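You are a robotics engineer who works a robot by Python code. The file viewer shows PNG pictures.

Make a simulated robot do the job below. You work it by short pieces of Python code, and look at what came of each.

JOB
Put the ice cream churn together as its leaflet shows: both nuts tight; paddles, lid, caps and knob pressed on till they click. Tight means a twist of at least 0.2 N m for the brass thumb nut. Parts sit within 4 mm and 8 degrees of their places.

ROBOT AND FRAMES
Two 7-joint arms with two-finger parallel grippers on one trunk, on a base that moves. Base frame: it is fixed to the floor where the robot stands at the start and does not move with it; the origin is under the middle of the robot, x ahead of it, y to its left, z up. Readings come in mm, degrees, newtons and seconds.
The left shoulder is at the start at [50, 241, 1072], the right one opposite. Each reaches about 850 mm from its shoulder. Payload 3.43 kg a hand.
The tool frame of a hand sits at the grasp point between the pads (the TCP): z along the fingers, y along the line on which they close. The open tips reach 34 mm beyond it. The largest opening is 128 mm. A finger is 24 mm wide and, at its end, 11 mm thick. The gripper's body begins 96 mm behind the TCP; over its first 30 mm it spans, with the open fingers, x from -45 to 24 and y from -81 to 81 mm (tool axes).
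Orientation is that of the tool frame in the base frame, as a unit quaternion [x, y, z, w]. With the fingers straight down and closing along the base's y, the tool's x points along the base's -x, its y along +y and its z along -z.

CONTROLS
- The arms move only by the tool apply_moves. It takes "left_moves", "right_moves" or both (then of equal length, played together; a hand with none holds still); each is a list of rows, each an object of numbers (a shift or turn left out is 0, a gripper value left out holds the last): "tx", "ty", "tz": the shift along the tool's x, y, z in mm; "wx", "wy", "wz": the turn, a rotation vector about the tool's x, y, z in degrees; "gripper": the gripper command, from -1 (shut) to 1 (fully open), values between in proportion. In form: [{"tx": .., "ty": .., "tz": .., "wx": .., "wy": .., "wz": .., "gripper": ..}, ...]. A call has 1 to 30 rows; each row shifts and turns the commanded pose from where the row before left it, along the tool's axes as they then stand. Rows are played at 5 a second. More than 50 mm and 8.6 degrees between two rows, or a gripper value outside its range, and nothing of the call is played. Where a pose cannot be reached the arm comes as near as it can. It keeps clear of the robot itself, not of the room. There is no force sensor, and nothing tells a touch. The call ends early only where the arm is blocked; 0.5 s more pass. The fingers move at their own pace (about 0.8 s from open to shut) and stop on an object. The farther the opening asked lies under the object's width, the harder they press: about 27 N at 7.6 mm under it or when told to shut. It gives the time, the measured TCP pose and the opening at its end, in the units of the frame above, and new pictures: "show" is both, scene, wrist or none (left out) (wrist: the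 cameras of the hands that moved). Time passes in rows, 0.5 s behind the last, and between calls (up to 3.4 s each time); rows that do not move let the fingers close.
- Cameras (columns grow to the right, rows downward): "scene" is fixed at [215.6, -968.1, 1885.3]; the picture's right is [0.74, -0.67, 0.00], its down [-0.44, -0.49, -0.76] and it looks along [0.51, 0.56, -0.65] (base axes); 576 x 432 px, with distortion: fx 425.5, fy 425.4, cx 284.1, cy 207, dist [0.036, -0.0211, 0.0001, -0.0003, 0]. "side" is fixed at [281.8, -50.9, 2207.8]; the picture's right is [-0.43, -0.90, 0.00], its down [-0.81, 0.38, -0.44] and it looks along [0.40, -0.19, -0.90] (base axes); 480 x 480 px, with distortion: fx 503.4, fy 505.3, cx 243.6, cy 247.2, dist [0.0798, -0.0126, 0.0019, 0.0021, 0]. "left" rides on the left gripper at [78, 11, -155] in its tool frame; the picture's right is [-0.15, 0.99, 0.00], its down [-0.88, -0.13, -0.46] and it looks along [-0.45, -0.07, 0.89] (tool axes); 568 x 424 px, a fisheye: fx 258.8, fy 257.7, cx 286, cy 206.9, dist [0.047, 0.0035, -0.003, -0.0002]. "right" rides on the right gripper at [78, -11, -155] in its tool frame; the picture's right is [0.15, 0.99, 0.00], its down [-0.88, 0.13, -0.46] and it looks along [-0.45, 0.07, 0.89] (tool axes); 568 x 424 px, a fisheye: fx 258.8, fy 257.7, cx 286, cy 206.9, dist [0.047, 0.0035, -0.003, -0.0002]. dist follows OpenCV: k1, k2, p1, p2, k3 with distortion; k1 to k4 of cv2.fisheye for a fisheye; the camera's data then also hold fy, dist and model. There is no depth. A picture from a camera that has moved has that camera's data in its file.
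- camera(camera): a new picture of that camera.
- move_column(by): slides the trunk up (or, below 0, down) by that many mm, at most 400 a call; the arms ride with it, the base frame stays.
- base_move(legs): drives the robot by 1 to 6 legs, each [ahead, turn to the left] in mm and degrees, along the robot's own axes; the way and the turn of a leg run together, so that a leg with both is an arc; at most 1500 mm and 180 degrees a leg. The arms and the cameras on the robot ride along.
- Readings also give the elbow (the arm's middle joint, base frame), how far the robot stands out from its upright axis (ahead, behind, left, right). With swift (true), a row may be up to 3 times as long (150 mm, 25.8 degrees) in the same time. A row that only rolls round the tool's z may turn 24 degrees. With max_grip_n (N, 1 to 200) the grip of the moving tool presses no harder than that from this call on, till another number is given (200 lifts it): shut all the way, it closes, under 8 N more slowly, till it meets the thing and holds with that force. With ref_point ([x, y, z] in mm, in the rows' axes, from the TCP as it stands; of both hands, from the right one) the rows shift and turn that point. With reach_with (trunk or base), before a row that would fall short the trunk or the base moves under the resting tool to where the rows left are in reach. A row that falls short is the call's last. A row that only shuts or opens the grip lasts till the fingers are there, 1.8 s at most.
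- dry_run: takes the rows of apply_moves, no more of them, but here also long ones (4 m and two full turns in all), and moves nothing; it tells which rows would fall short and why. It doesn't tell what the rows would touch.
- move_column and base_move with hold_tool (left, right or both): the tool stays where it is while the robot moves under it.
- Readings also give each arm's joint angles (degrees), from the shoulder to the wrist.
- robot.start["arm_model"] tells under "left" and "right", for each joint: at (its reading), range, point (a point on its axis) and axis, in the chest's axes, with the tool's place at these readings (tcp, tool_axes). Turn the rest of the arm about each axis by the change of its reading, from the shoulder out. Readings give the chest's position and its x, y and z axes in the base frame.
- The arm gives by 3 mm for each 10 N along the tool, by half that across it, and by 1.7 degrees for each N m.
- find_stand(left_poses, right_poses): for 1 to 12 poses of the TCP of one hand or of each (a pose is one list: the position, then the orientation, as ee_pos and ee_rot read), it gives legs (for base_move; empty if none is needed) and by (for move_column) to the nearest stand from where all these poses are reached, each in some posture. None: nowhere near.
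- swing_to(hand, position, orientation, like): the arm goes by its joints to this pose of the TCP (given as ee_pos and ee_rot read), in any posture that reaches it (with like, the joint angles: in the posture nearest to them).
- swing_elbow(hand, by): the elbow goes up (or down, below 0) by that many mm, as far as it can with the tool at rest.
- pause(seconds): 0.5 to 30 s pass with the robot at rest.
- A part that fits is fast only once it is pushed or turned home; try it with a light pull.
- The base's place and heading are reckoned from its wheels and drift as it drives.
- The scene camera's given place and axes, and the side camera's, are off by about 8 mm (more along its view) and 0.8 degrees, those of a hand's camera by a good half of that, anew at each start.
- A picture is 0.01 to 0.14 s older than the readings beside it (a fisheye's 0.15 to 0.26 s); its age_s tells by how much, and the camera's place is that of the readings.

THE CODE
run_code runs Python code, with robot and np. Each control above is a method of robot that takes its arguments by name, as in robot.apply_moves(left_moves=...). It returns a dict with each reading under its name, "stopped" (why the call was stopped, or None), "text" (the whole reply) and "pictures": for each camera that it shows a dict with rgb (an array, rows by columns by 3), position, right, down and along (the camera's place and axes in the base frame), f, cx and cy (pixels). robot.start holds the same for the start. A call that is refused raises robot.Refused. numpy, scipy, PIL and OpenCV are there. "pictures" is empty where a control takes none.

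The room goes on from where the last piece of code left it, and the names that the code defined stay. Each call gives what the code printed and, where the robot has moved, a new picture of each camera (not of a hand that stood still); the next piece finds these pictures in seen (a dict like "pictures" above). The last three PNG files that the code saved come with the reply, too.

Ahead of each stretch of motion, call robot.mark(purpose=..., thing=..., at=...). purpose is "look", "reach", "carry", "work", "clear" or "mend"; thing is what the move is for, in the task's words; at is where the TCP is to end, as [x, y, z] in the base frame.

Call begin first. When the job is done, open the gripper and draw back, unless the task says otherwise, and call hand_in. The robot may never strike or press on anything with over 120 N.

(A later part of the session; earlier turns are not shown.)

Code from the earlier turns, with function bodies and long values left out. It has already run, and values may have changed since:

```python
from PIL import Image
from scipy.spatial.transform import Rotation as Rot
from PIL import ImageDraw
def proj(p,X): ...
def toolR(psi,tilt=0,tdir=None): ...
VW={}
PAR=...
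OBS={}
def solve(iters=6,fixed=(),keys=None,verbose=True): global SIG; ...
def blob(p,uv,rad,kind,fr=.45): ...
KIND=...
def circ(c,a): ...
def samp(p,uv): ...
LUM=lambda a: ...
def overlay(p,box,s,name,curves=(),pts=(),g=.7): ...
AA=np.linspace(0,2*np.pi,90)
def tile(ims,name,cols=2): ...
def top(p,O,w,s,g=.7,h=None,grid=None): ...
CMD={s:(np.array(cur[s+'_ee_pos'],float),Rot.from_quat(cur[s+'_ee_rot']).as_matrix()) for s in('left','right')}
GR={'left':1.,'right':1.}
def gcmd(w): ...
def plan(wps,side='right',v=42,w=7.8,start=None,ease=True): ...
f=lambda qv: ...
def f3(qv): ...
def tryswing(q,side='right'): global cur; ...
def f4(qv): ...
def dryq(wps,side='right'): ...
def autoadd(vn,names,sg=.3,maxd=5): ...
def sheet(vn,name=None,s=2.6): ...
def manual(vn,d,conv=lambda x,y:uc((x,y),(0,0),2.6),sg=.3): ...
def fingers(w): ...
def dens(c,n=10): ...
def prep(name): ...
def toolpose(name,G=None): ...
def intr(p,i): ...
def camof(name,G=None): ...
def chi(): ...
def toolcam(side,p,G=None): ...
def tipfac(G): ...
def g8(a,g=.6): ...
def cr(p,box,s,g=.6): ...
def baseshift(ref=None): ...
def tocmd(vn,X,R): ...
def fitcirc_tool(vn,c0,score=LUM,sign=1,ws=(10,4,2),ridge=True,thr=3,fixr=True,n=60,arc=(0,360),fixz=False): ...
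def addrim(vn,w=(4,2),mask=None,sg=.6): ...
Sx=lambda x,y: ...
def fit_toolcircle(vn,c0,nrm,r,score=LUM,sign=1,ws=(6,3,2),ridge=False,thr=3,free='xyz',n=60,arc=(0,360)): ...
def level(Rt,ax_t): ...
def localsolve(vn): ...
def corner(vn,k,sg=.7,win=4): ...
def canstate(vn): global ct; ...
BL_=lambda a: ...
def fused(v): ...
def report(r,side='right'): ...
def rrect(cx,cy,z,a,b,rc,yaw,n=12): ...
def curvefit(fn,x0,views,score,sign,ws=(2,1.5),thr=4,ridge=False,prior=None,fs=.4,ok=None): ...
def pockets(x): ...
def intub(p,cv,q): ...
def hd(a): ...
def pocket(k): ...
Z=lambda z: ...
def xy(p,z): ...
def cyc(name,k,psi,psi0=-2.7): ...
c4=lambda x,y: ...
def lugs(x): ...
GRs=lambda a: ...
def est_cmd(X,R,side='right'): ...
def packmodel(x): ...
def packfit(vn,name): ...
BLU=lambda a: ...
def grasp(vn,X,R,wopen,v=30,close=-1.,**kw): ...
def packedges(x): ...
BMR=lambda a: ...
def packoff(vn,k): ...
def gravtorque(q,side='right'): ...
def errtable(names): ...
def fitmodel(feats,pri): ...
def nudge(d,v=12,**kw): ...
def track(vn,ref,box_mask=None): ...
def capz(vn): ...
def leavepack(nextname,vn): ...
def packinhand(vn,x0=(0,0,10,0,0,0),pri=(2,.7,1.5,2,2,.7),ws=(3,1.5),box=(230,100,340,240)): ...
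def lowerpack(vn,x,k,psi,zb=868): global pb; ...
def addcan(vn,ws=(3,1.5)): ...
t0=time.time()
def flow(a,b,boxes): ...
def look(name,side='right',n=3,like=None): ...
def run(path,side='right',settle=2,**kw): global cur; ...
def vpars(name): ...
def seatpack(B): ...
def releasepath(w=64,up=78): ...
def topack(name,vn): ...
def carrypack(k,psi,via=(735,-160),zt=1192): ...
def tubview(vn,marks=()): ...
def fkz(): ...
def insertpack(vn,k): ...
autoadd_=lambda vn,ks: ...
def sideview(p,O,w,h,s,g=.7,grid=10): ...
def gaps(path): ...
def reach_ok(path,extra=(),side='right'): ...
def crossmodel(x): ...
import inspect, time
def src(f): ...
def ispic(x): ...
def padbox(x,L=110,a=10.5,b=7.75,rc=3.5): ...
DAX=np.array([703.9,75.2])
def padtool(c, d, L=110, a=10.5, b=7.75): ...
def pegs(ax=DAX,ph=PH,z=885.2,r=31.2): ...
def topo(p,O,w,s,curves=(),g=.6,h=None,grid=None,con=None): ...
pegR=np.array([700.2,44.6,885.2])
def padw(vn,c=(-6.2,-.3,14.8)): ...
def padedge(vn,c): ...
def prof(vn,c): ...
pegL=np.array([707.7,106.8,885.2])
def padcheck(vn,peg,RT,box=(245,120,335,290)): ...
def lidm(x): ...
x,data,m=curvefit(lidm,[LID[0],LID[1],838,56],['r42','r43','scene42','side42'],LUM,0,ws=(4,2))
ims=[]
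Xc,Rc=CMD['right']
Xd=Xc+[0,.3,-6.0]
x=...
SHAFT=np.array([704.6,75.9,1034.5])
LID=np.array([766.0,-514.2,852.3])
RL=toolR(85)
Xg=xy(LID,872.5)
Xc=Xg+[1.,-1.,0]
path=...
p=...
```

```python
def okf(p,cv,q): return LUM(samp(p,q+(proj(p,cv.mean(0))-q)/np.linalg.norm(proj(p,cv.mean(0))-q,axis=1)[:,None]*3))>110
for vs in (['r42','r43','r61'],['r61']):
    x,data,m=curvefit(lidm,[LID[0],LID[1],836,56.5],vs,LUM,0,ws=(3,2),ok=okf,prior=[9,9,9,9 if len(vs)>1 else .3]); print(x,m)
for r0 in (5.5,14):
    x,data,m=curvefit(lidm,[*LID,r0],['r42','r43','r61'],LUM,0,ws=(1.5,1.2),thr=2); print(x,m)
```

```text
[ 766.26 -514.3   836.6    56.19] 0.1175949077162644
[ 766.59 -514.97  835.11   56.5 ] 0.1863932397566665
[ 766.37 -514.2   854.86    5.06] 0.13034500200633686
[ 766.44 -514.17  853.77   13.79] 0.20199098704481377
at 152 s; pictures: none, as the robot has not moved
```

```python
LID=np.array([766.3,-514.3,854.]); Xc,Rc=CMD['right']; Xc=Xc+[.7,1.,0]
r=run([(Xc,Rc,GR['right']),(Xc,Rc,-1.)],settle=1); p=look('r62'); autoadd('r62',['red1','nutR','bh_R','bh_mid'],maxd=5); localsolve('r62')
X,R=toolpose('r62'); print('lid in tool',R.T@(LID-X))
RT=toolR(83); Xt=xy(SHAFT,1094)
carry=plan([(Xc+[0,1,18],Rc),((756,-430,960),RL),((740,-210,1052),toolR(84.5)),((724,-120,1095),toolR(84)),((708,30,1102),RT),(Xt,RT)])
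gaps(carry); ok=reach_ok(carry,[(xy(Xt,1000),RT)])
if ok and 22<r['right_gripper_width']<30:
    robot.mark(purpose='carry',thing='lid',at=[float(v) for v in xy(Xt,1013)])
    run(carry); look('r63'); addrim('r63',(4,2)); localsolve('r63'); print(PAR['n_r63'],toolpose('r63')[0]); sheet('r63','a.png')
```

```text
t 153.5 stop None pos [ 764.8 -514.5  872.3] err [-2.9 -0.3 -0.2] fkerr [-1.41  0.93 -0.82] rerr [ 0.01  0.16 -0.35] open 26.8 q [94.5, 136.9, -101.9, 103.7, -95.4, 82.3, -69.0] elbow [472.4, -573.1, 1151.5] chestz 1170.7
lid in tool [-0.09  0.92 18.41]
rows 17 shelf/wall gaps: hand 66 wrist 61
every row is in reach
t 157.5 stop None pos [ 703.3   72.9 1092.6] err [-1.3 -3.  -1.4] fkerr [-0.92 -2.6  -0.53] rerr [0.   0.   0.19] open 26.8 q [107.9, 40.5, -86.3, 91.7, -75.6, 104.7, 18.5] elbow [744.4, -212.2, 1249.3] chestz 1170.6
[ 0.25  0.02 -0.44 -0.   -0.01 -0.  ] [ 703.77   73.37 1092.87]
at 158 s; pictures: scene, right, side, a.png
```

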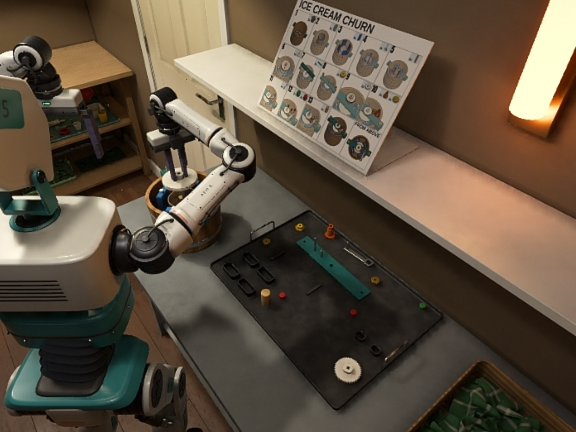

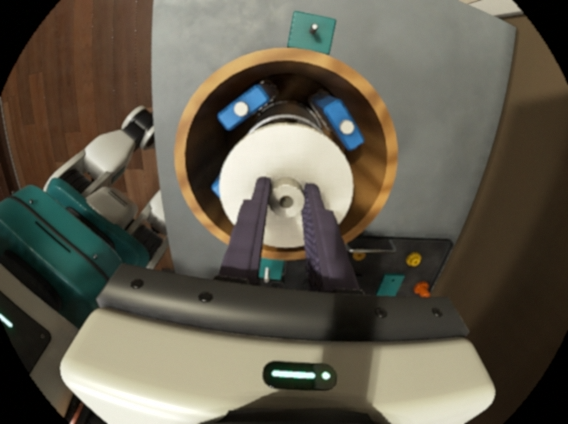

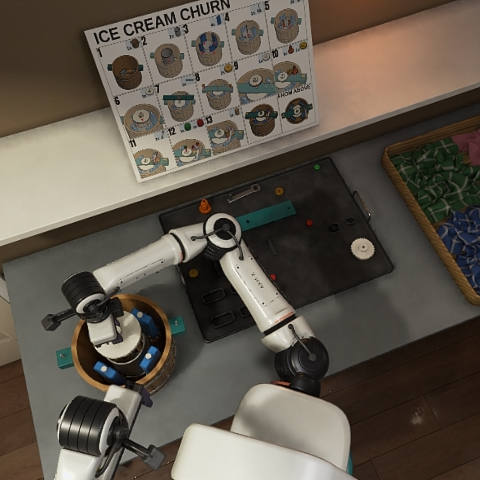

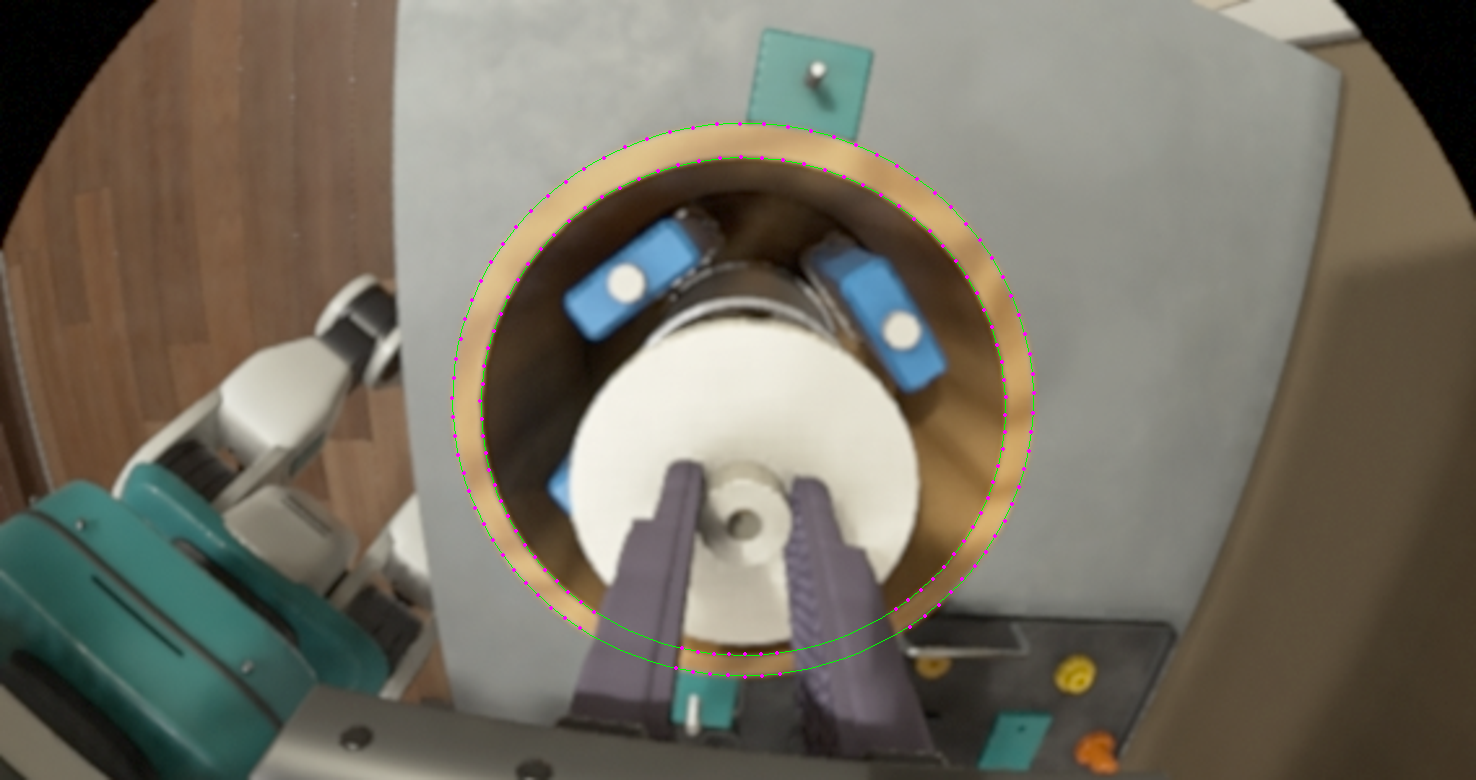

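```python
autoadd('r63',['cap0','cap1'],maxd=3); localsolve('r63'); print(PAR['n_r63'])
def tcirc(c,r): return circ([*c,r],np.linspace(0,2*np.pi,73))
ims=[]
for vn in ['r61','r62','r63']:
    q=toolcam('right',VW[vn]['p'])
    x,data,m=curvefit(lambda x:[tcirc(x,56.2)],[0,0,36.],[q],LUM,0,ws=(3,2),ok=okf,prior=[9,9,9])
    x2,data,m2=curvefit(lambda x:[tcirc([x[0],x[1],x[2]],x[3])],[x[0],x[1],x[2]-18,5.2],[q],LUM,0,ws=(2,1.2),thr=2,prior=[9,9,.01,9])
    print(vn,x,m,x2,m2)
    ims.append(overlay(q,(254,170,320,230),7,None,[tcirc(x2[:3],x2[3]),tcirc(x2[:3],13.8)],g=1))
tile(ims,'a.png',3)
X,R=toolpose('r63'); print(X+R@np.r_[x[:2],48]-SHAFT)
```

```text
[ 0.33 -0.05 -0.44  0.01  0.01 -0.06]
r61 [ 1.38  1.68 36.16] 0.14902943322379197 [ 1.4   1.59 18.16  5.31] 0.07931354324700544
r62 [ 0.08 -0.2  36.17] 0.11838022818028245 [ 0.18 -0.18 18.17  5.23] 0.0687907195313987
r63 [ 0.3  -0.24 35.98] 0.12634751262504285 [ 0.45 -0.06 17.98  5.2 ] 0.06407536126196099
[-0.98 -2.24 10.36]
at 158 s; pictures: a.png
```

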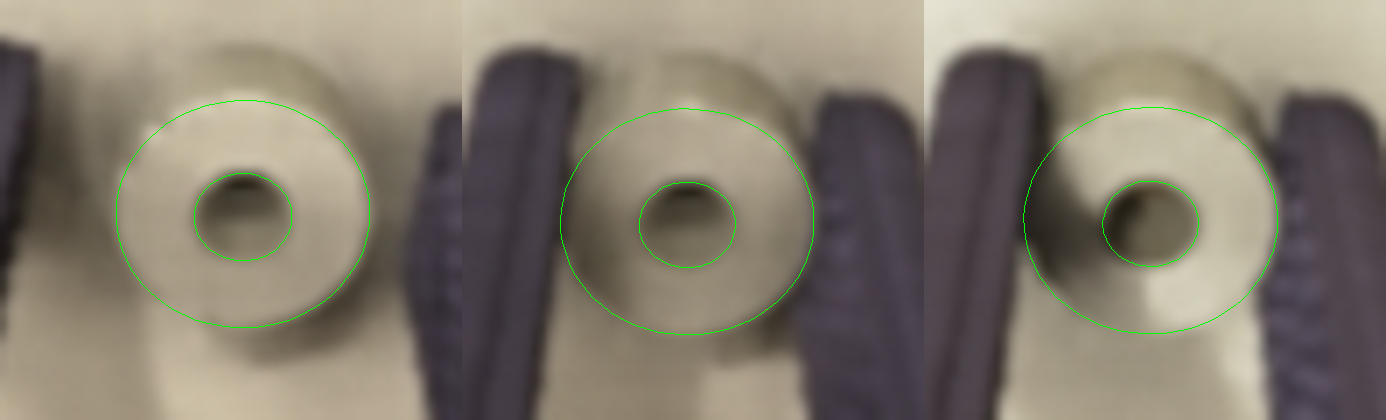

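```python
lb=np.array([.3,-.2,48.]); Xc,Rc=CMD['right']
run([(Xc+[.8,1.5,-3],Rc,-1.),(Xc+[.8,1.5,-10],Rc,-1.),(Xc+[.8,1.5,-16],Rc,-1.)])
def lidcheck(vn,ref):
    look(vn); addrim(vn,(4,2)); autoadd(vn,['cap0','cap1'],maxd=3); localsolve(vn); X,R=toolpose(vn); p=camof(vn)
    q=toolcam('right',VW[vn]['p']); x,data,m=curvefit(lambda x:[tcirc(x,56.2)],[0.3,-.2,36.],[q],LUM,0,ws=(3,2),ok=okf,prior=[9,9,9])
    print('fkz',round(fkz(),1),'lid in tool',x,'bottom',X+R@lb,'-ref',X+R@lb-ref,Rot.from_matrix(R@RT.T).as_rotvec(degrees=True),PAR['n_'+vn])
    overlay(p,(204,110,364,270),4,'a.png',[],g=.9)
lidcheck('r64',SHAFT)
```

```text
t 158.6 stop None pos [ 704.5   76.9 1076.4] err [-0.9 -0.5 -1.6] fkerr [-0.15 -0.87 -0.61] rerr [-0.08  0.09  0.19] open 26.8 q [107.3, 40.7, -88.4, 92.2, -76.1, 102.2, 18.3] elbow [744.1, -213.5, 1241.3] chestz 1171.0
fkz -0.6 lid in tool [ 0.07 -0.2  36.1 ] bottom [ 704.82   77.58 1029.16] -ref [ 0.22  1.68 -5.34] [0.09 0.12 0.2 ] [ 0.15  0.68  0.21  0.08  0.04 -0.07]
at 159 s; pictures: scene, right, side, a.png
```

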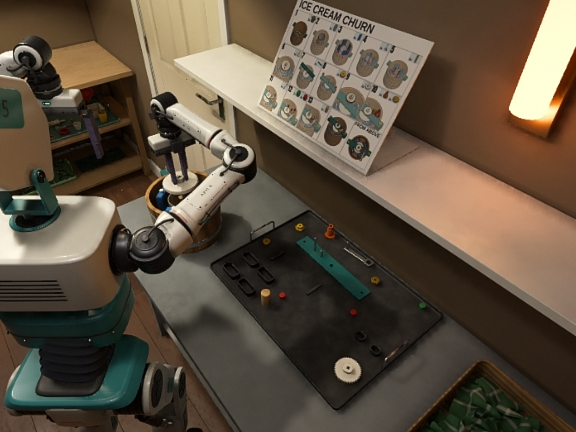

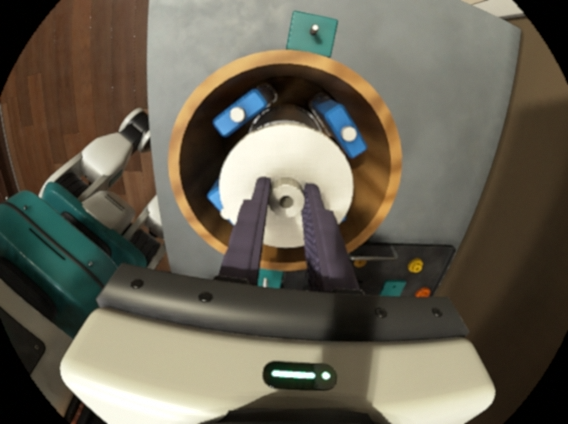

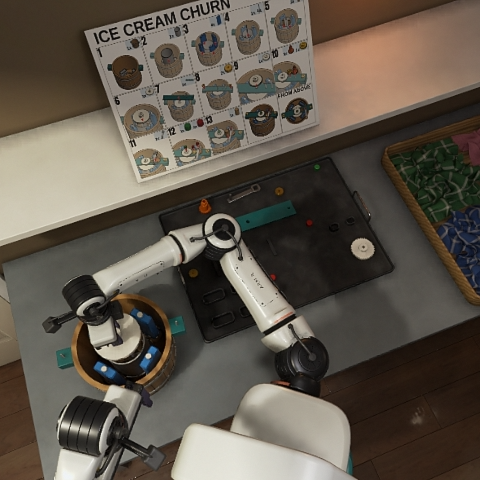

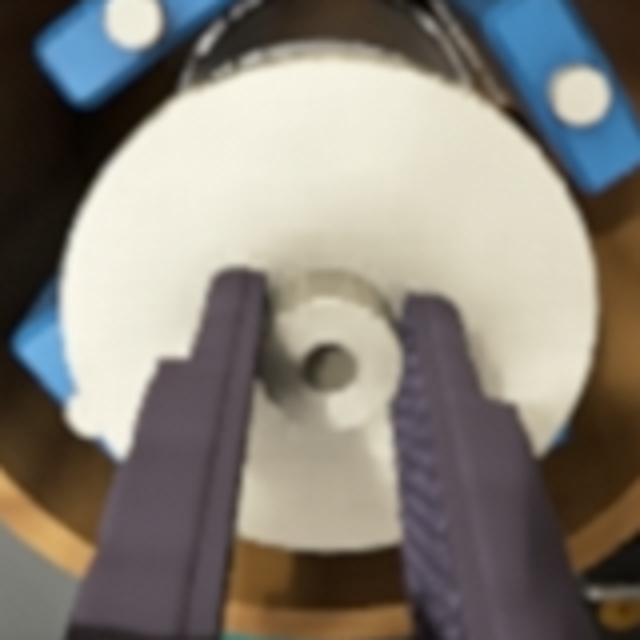

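```python
Xc,Rc=CMD['right']
run([(Xc+[-.2,-1.3,-d],Rc,-1.) for d in (3,10,17,23)])
lidcheck('r65',SHAFT)
```

```text
t 159.9 stop None pos [ 705.    75.3 1053.3] err [-0.2 -0.8 -1.7] fkerr [-0.02 -0.24 -2.35] rerr [-0.08  0.09  0.19] open 26.8 q [104.9, 41.6, -89.3, 94.2, -77.9, 99.8, 18.7] elbow [747.2, -213.6, 1233.3] chestz 1171.0
fkz -2.3 lid in tool [ 0.21 -0.19 36.09] bottom [ 704.53   76.82 1005.46] -ref [ -0.07   0.92 -29.04] [0.07 0.14 0.14] [-0.14  0.45  0.38  0.06  0.06 -0.06]
at 160 s; pictures: scene, right, side, a.png
```

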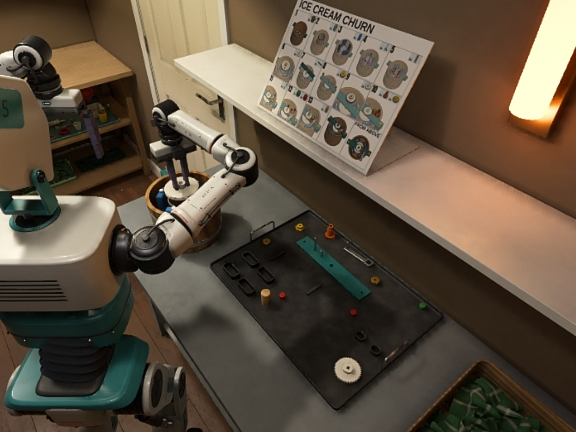

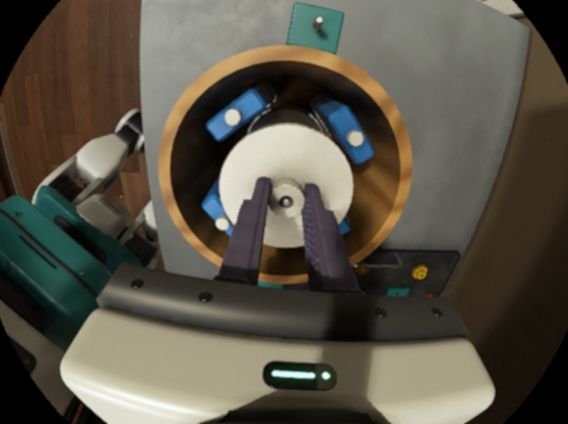

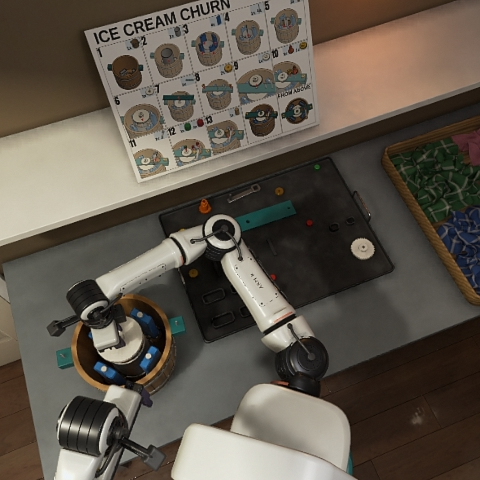

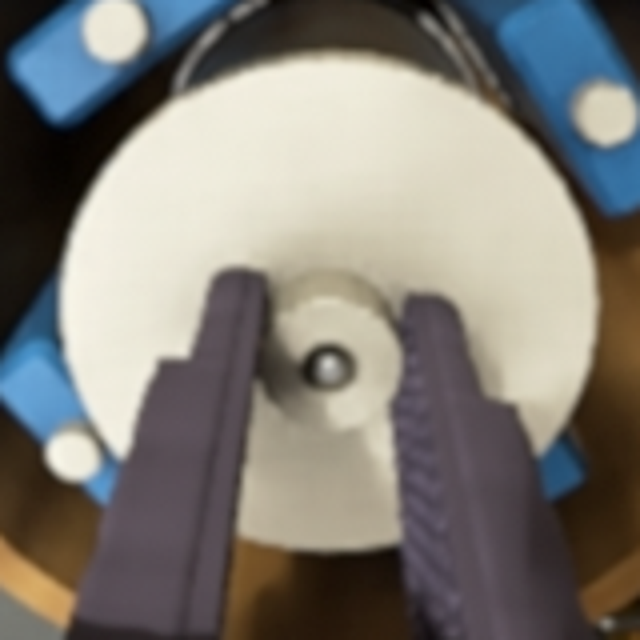

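```python
Xc,Rc=CMD['right']; CANC=np.array([703.1,75.0,972.2])
run([(Xc+np.array(d),Rc,-1.) for d in ([-.2,-.5,-6],[-.5,-.8,-13],[-1.0,-1.3,-22],[-1.4,-1.8,-29])])
lidcheck('r66',CANC)
```

```text
t 161.3 stop None pos [ 703.    72.5 1023.8] err [-0.8 -1.8 -2.2] fkerr [-1.01 -2.09 -1.5 ] rerr [ 0.09  0.08 -0.22] open 26.8 q [102.2, 43.1, -90.3, 97.3, -80.1, 96.8, 20.2] elbow [751.4, -223.4, 1223.1] chestz 1171.0
fkz -1.5 lid in tool [ 0.06 -0.25 36.12] bottom [702.59  72.78 976.22] -ref [-0.51 -2.22  4.02] [ 0.12  0.19 -0.31] [ 0.06 -0.02 -0.18  0.11  0.04 -0.11]
at 161 s; pictures: scene, right, side, a.png
```

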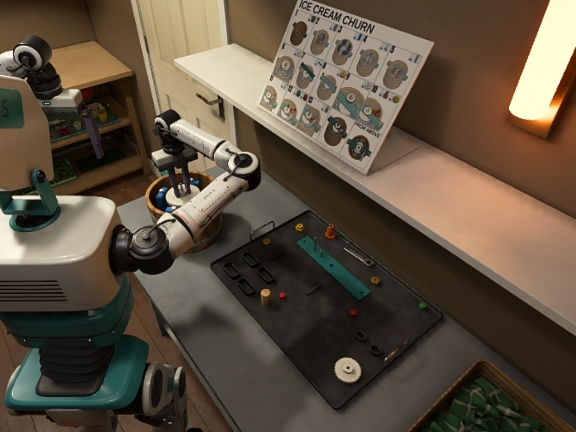

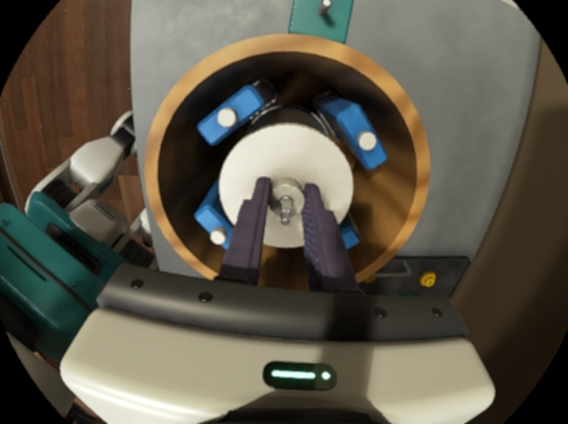

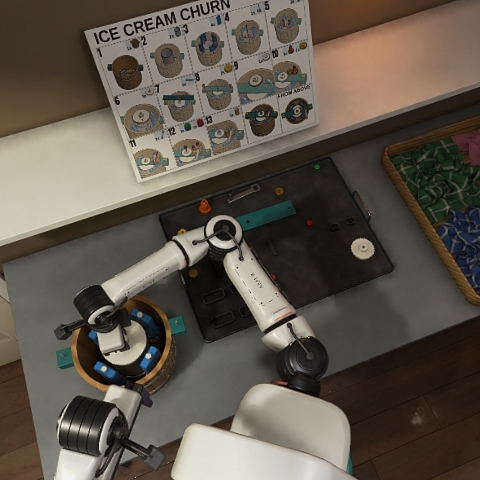

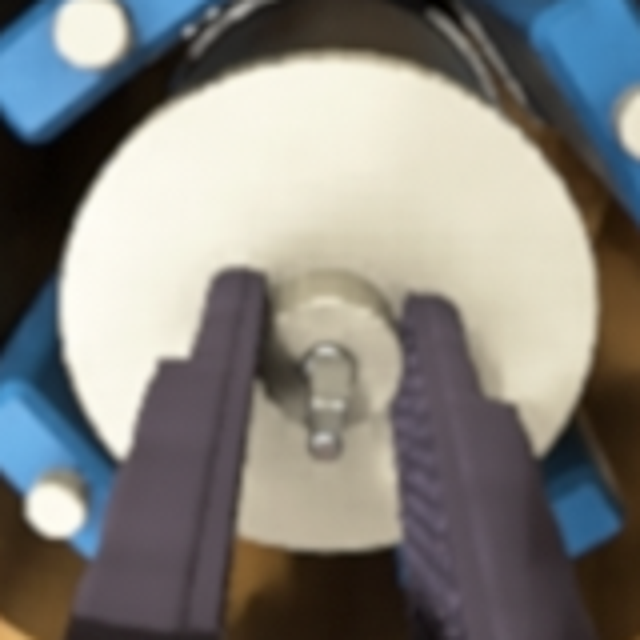

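```python
robot.mark(purpose='work',thing='lid onto the can',at=[703.1,75.,1012.5])
Xc,Rc=CMD['right']
run([(Xc+np.array(d),Rc,-1.) for d in ([.3,1.2,-1.5],[.3,1.2,-6],[.3,1.2,-10])])
lidcheck('r67',CANC)
```

```text
t 162.4 stop None pos [ 704.7   75.4 1015.1] err [ 0.6 -0.1 -0.9] fkerr [ 0.29 -1.23 -1.6 ] rerr [-0.08  0.09 -0.13] open 26.8 q [101.1, 43.0, -90.7, 97.0, -80.9, 95.8, 19.9] elbow [751.5, -220.3, 1214.4] chestz 1171.0
fkz -1.6 lid in tool [ 0.03 -0.23 36.12] bottom [703.89  75.41 966.14] -ref [ 0.79  0.41 -6.06] [ 0.1   0.19 -0.26] [-0.15  0.35 -0.57  0.12  0.11 -0.12]
at 162 s; pictures: scene, right, side, a.png
```

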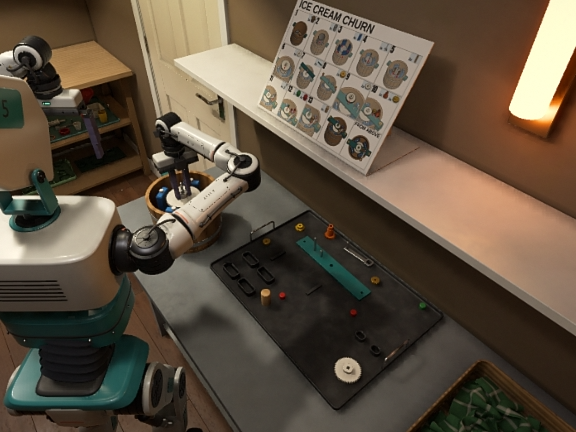

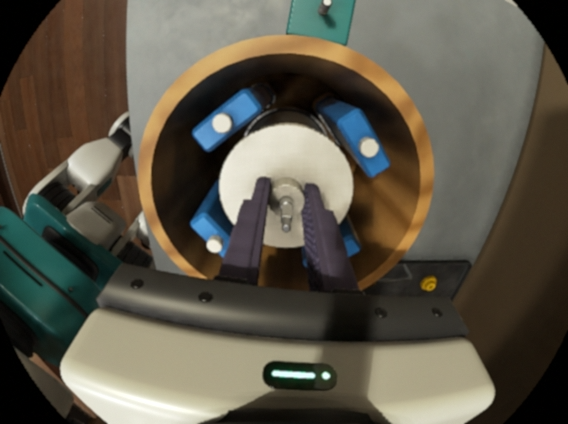

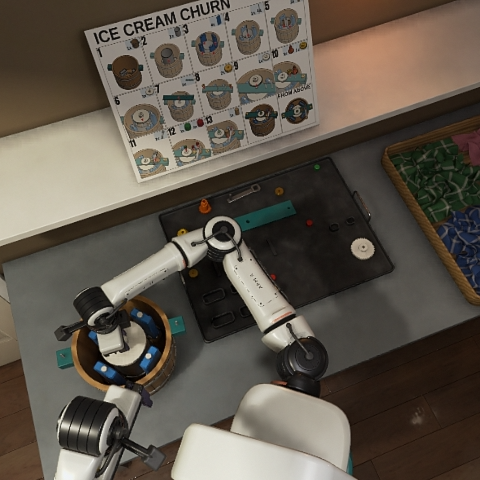

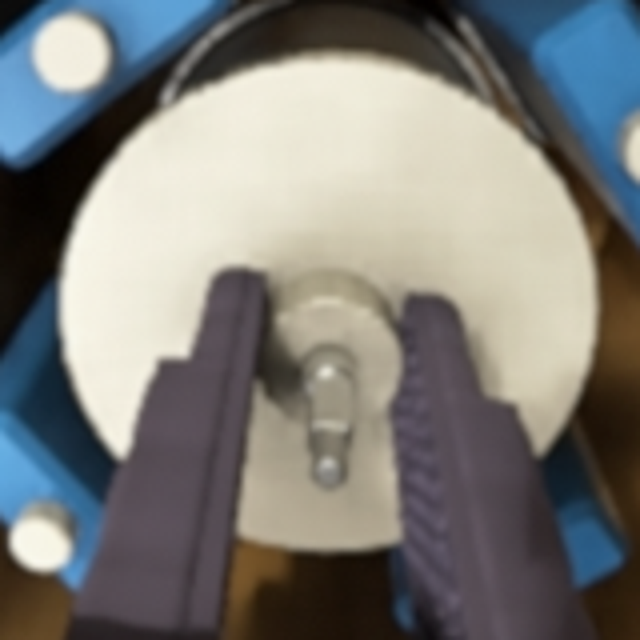

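```python
Xc,Rc=CMD['right']
run([(Xc+np.array([-.3,0,-d]),Rc,-1.) for d in (4,8,11,13.5)])
lidcheck('r68',CANC)
```

```text
t 163.7 stop None pos [ 704.7   75.8 1012.9] err [ 0.9  0.3 10.4] fkerr [0.19 0.05 8.97] rerr [ 0.    0.   -0.29] open 26.8 q [100.7, 42.7, -90.7, 96.9, -81.3, 95.7, 20.0] elbow [752.2, -219.6, 1217.9] chestz 1170.8
fkz 9.0 lid in tool [ 0.01 -0.24 36.05] bottom [703.37  75.6  964.82] -ref [ 0.27  0.6  -7.38] [ 0.15 -0.01 -0.38] [-0.35 -0.18  0.44  0.12  0.09 -0.13]
at 164 s; pictures: scene, side, a.png
```

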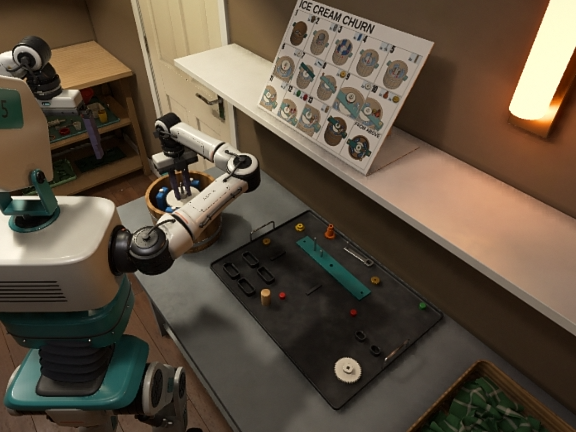

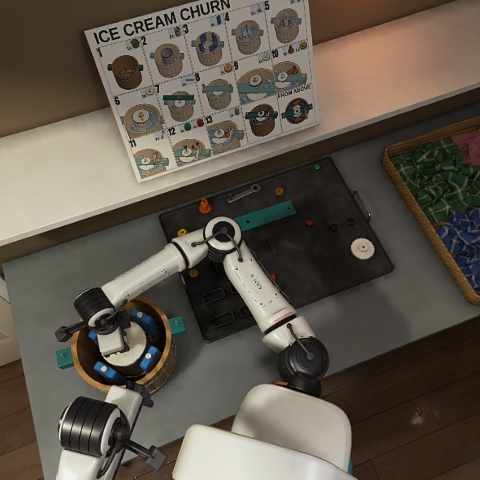

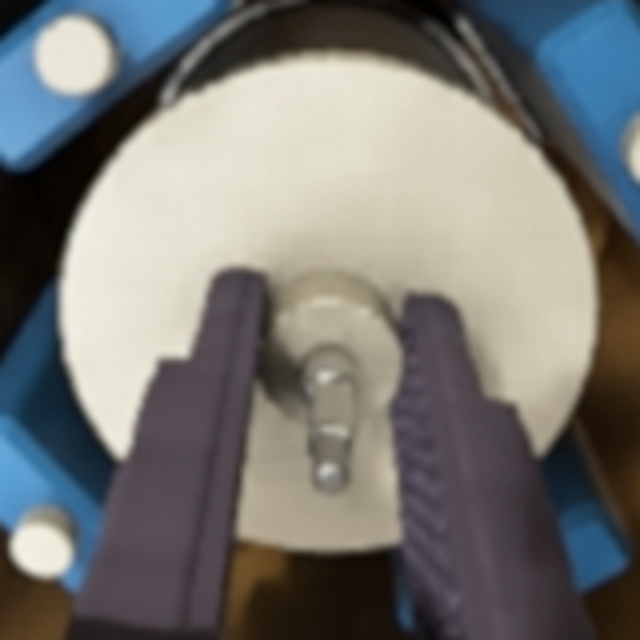

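```python
robot.mark(purpose='work',thing='light pull on lid',at=[703.3,75.2,1016.])
Xc,Rc=CMD['right']
run([(Xc+np.array([0,0,d]),Rc,-1.) for d in (9,15.5)])
lidcheck('r69',CANC)
X=np.array([703.4,75.6,1034.5]); print(proj(camof('r68'),X),proj(camof('r69'),X)-proj(camof('r68'),X))
tile([overlay(camof(v),(240,95,335,245),6,None,[],g=.8) for v in ('r68','r69')],'a.png')
```

```text
t 164.6 stop None pos [ 704.5   75.  1014.7] err [ 0.7 -0.5 -3.3] fkerr [ 0.23 -1.08 -3.25] rerr [ 0.    0.   -0.22] open 26.8 q [101.0, 42.9, -90.5, 97.0, -81.0, 96.0, 20.1] elbow [751.1, -219.3, 1213.9] chestz 1170.7
fkz -3.3 lid in tool [-0.02 -0.22 36.07] bottom [703.52  75.66 965.59] -ref [ 0.42  0.66 -6.61] [ 0.07  0.18 -0.33] [ 0.02  0.7  -1.37  0.1   0.08 -0.12]
[285.85 229.54] [-0.59 -0.45]
at 165 s; pictures: scene, side, a.png
```

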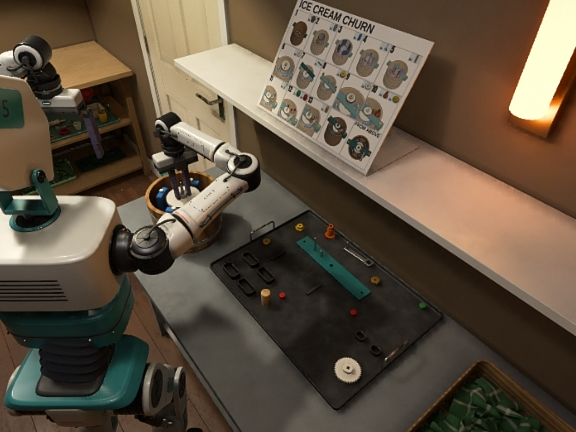

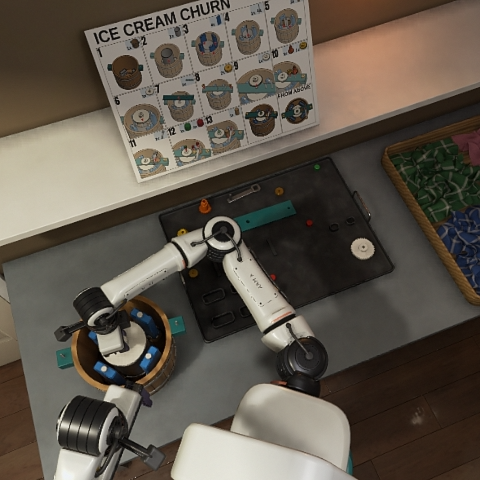

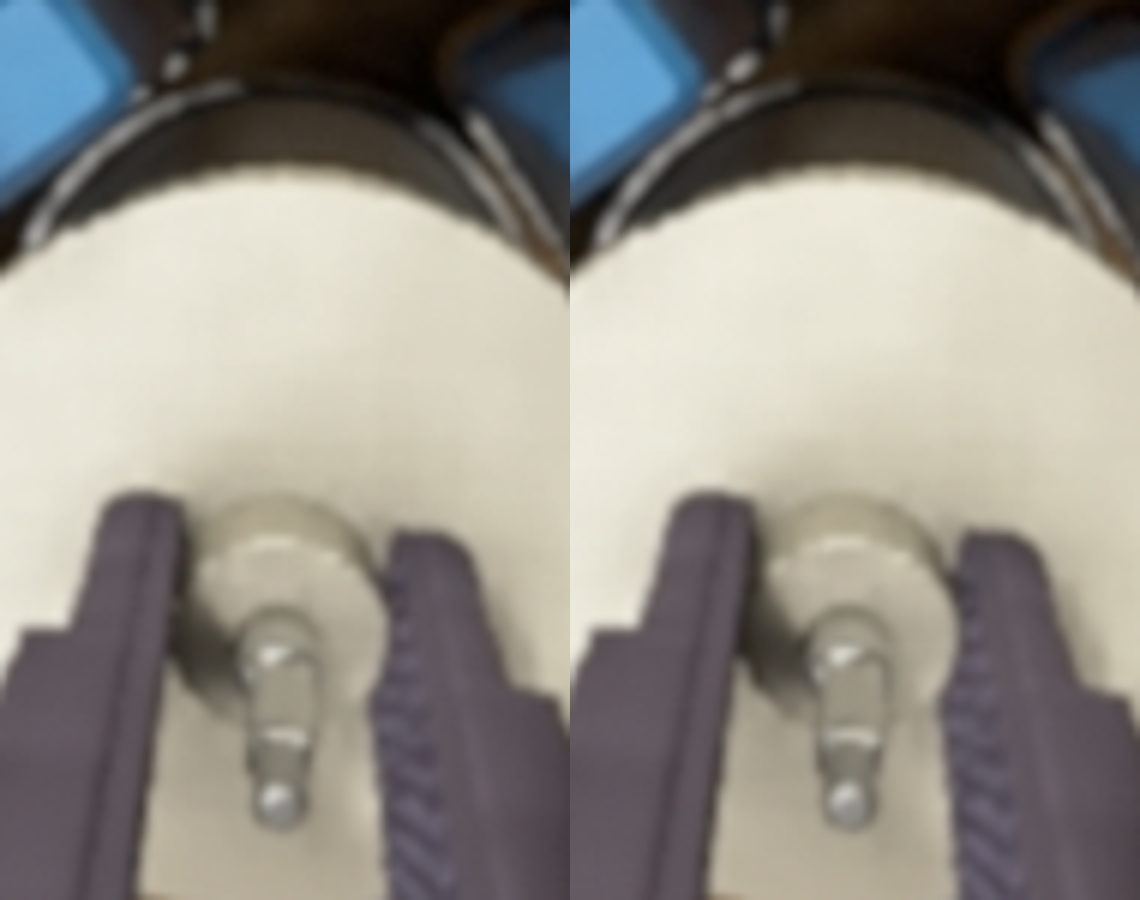

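```python
nudge([0,0,3.2])
lidcheck('r70',CANC)
X=np.array([703.4,75.6,1034.5]); print(proj(camof('r68'),X),proj(camof('r70'),X)-proj(camof('r68'),X))
tile([overlay(camof(v),(240,95,335,245),6,None,[],g=.8) for v in ('r68','r70')],'a.png')
```

```text
t 165.3 stop None pos [ 704.6   75.1 1018.8] err [ 0.8 -0.4 -2.4] fkerr [-0.45 -0.64 -2.99] rerr [ 0.    0.   -0.13] open 26.8 q [101.3, 42.7, -90.3, 96.8, -80.7, 96.4, 20.1] elbow [751.1, -219.3, 1215.0] chestz 1170.9
fkz -3.0 lid in tool [ 0.04 -0.24 36.09] bottom [703.15  76.19 969.9 ] -ref [ 0.05  1.19 -2.3 ] [ 0.04  0.18 -0.26] [-0.25  0.86 -0.77  0.07  0.09 -0.12]
[285.85 229.54] [-0.01 -3.28]
at 165 s; pictures: scene, right, side, a.png
```

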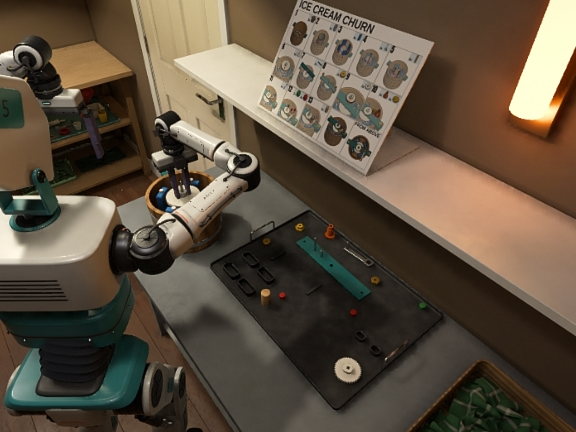

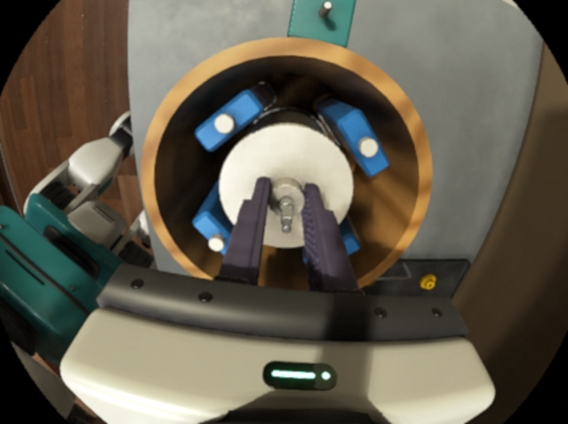

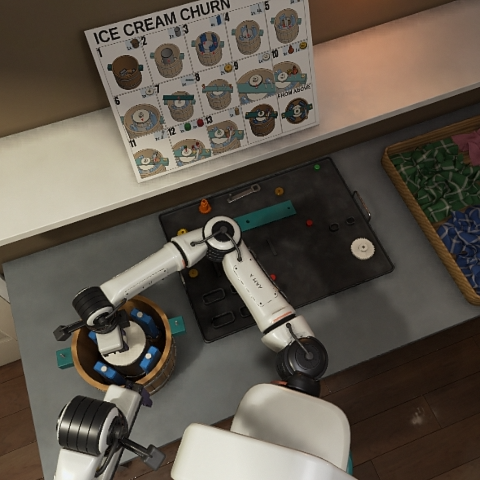

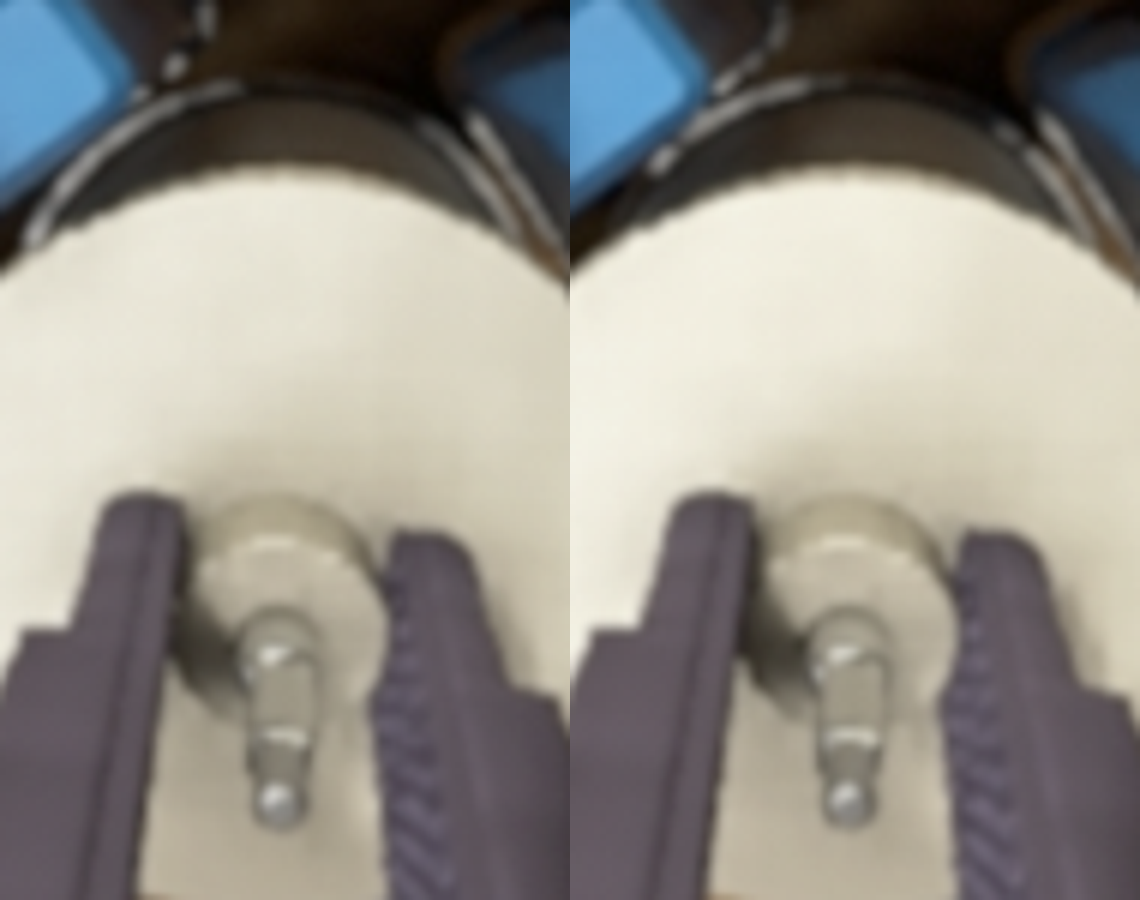

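```python
def vis(X,names=None):
    out=[]
    for vn in VW:
        if VW[vn]['cam']!='right' or (names and vn not in names): continue
        p=camof(vn); u=proj(p,X)
        if 10<u[0]<558 and 6<u[1]<275 and (X-p['position'])@p['along']>0: out.append((np.linalg.norm(X-p['position']),vn,u))
    return sorted(out,key=lambda t:t[0])
def cyl(c,r,z0,z1): return [circ([c[0],c[1],z,r],AA) for z in (z0,z1)]
for k in ['studL','studR']:
    L_=vis(PAR[k]); print(k,PAR[k],[(vn,round(d)) for d,vn,u in L_[:22]])
ims=[]
for k in ['studL','studR']:
    L_=[t for t in vis(PAR[k]) if int(t[1][1:])>11 and t[1] not in('r14','r15','r17','r18','r21','r22','r23','r24')]
    for d,vn,u in L_[:10]:
        p=camof(vn); kk=16*p['f']/d; im=overlay(p,(u[0]-kk,u[1]-kk,u[0]+kk,u[1]+kk),140/kk,None,cyl(PAR[k],3,996.8,1018.7),g=.8); ImageDraw.Draw(im).text((3,3),vn); ims.append(im)
tile(ims,'a.png',5)
```

```text
studL [ 723.67  210.62 1018.86] [('r58', 110), ('r59', 113), ('r57', 141), ('r40', 143), ('r39', 148), ('r56', 156), ('r20', 187), ('r19', 197), ('r65', 200), ('r18', 202), ('r26', 217), ('r64', 223), ('r25', 225), ('r24', 229), ('r21', 235), ('r63', 239), ('r55', 251), ('r14', 256), ('r45', 261), ('r38', 275), ('r37', 311), ('r10', 314)]
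studR [ 683.1   -63.   1018.54] [('r16', 197), ('r33', 213), ('r32', 216), ('r29', 230), ('r15', 232), ('r34', 244), ('r60', 269), ('r41', 274), ('r27', 276), ('r22', 281), ('r30', 319), ('r45', 321), ('r38', 344), ('r23', 345), ('r31', 348), ('r28', 360), ('r37', 372), ('r17', 422), ('r3', 434), ('r2', 494), ('r1', 523)]
at 165 s; pictures: a.png
```

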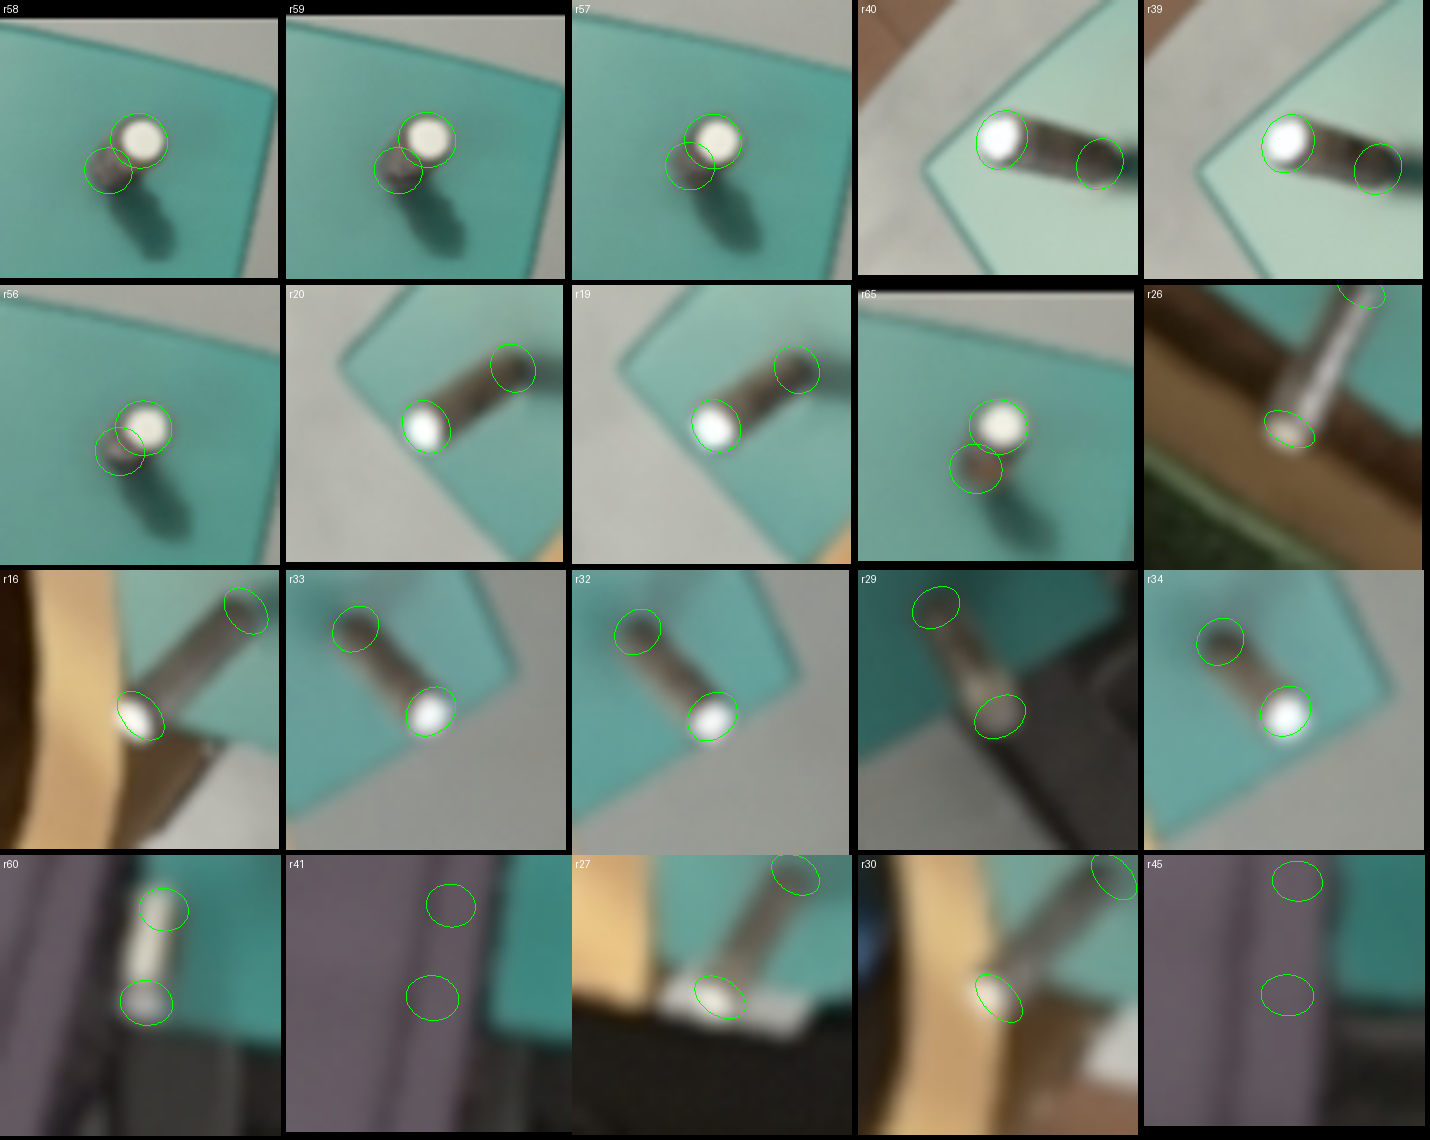

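```python
print(KIND['studL'])
for k,vs in (('studL',['r55','r56','r57','r58','r59','r40','r39','r20','r19','r63','r64','r65','r45','r66','r67','r68']),('studR',['r16','r33','r32','r34','r30'])):
    for vn in vs:
        p=camof(vn); u=proj(p,PAR[k]); d=np.linalg.norm(PAR[k]-p['position'])
        if not(8<u[0]<560 and 4<u[1]<280): continue
        b=blob(p,u,max(2.4*p['f']/d,1.5),'lum'); OBS[(vn,k)]=(b,.25)
t0=time.time(); solve(6); print(time.time()-t0)
for k in ['studL','studR','rimo','rimi','he_right','bh_L','bh_mid','bh_R','nutL','nutR','gear','yellow','red1','red2','green']: print(k,np.round(PAR[k],2))
d=PAR['studL']-PAR['studR']; print((PAR['studL']+PAR['studR'])/2,np.linalg.norm(d),np.degrees(np.arctan2(d[1],d[0])))
d=PAR['bh_L']-PAR['bh_R']; print((PAR['bh_L']+PAR['bh_R'])/2,np.linalg.norm(d),np.degrees(np.arctan2(d[1],d[0])))
X,R=toolpose('r70'); print(X+R@np.array([0,-.2,48]))
p=camof('r36'); Image.fromarray(top(p,PAR['bh_mid'],330,4.2,h=90,grid=10)).save('a.png')
```

```text
Traceback (most recent call last):
  File "code144", line 1, in <module>
    print(KIND['studL'])
          ~~~~^^^^^^^^^
KeyError: 'studL'
at 165 s; pictures: none, as the robot has not moved
```

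```python
KIND['studL']=KIND['studR']=('lum',2.4)
for k,vs in (('studL',['r55','r56','r57','r58','r59','r40','r39','r20','r19','r63','r64','r65','r45','r66','r67','r68']),('studR',['r16','r33','r32','r34','r30'])):
    for vn in vs:
        p=camof(vn); u=proj(p,PAR[k]); d=np.linalg.norm(PAR[k]-p['position'])
        if not(8<u[0]<560 and 4<u[1]<280): continue
        b=blob(p,u,max(2.4*p['f']/d,1.5),'lum'); OBS[(vn,k)]=(b,.25)
t0=time.time(); solve(6); print(time.time()-t0)
for k in ['studL','studR','rimo','rimi','he_right','bh_L','bh_mid','bh_R','nutL','nutR','gear','yellow','red1','red2','green']: print(k,np.round(PAR[k],2))
d=PAR['studL']-PAR['studR']; print((PAR['studL']+PAR['studR'])/2,np.linalg.norm(d),np.degrees(np.arctan2(d[1],d[0])))
d=PAR['bh_L']-PAR['bh_R']; print((PAR['bh_L']+PAR['bh_R'])/2,np.linalg.norm(d),np.degrees(np.arctan2(d[1],d[0])))
X,R=toolpose('r70'); print(X+R@np.array([0,-.2,48]))
p=camof('r36'); Image.fromarray(top(p,PAR['bh_mid'],330,4.2,h=90,grid=10)).save('a.png')
```

```text
c_side [-5.37 -3.12  0.51  0.03  0.34  0.45] +- [2.18 2.02 1.59 0.08 0.1  0.05]
c_scene [ 9.77 -5.14  1.81 -0.22  0.23  0.2 ] +- [2.55 1.99 2.22 0.09 0.11 0.08]
he_right [ 9.01 -1.79 -3.86 -0.06 -0.35 -0.03] +- [0.23 0.18 0.59 0.07 0.07 0.04]
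st1 [-1.12 -2.47 -0.31] +- [2.01 2.35 0.29]
he_left [ 1.88  0.05 -3.9  -0.12 -0.28 -0.1 ] +- [1.2  1.36 1.56 0.17 0.19 0.13]
st0 [-4.8  -1.96  0.49] +- [1.69 2.33 0.22]
rms px 0.2740530909528452 worst [(('r41', 'cap1'), 1.35), (('r31', 'cap1'), 1.3), (('l2', 'studL'), 1.28), (('l2', 'tabc'), 1.2), (('r31', 'cap0'), 1.2), (('r60', 'cap1'), 1.12), (('scene', 'tabc2'), 1.05), (('r18', 'cano'), 1.04)]
53.660486459732056
studL [ 723.62  210.12 1020.45]
studR [ 683.64  -62.65 1020.84]
rimo [703.49  73.62 998.2  119.93]
rimi [703.6   73.8  998.41 107.37]
he_right [ 9.01 -1.79 -3.86 -0.06 -0.35 -0.03]
bh_L [ 963.43 -246.66  832.06]
bh_mid [ 953.47 -383.9   832.79]
bh_R [ 943.57 -521.52  832.71]
nutL [ 862.01 -163.69  837.35]
nutR [1009.04 -519.9   836.47]
gear [ 724.49 -659.91  841.44]
yellow [ 999.05 -184.91  832.2 ]
red1 [ 867.96 -553.66  835.01]
red2 [ 752.46 -369.93  835.43]
green [1039.96 -673.28  833.6 ]
[ 703.63   73.73 1020.65] 275.6899752495937 81.66276726676442
[ 953.5  -384.09  832.39] 275.57477392747467 85.86778342870844
[703.07  75.36 970.11]
at 165 s; pictures: a.png
```

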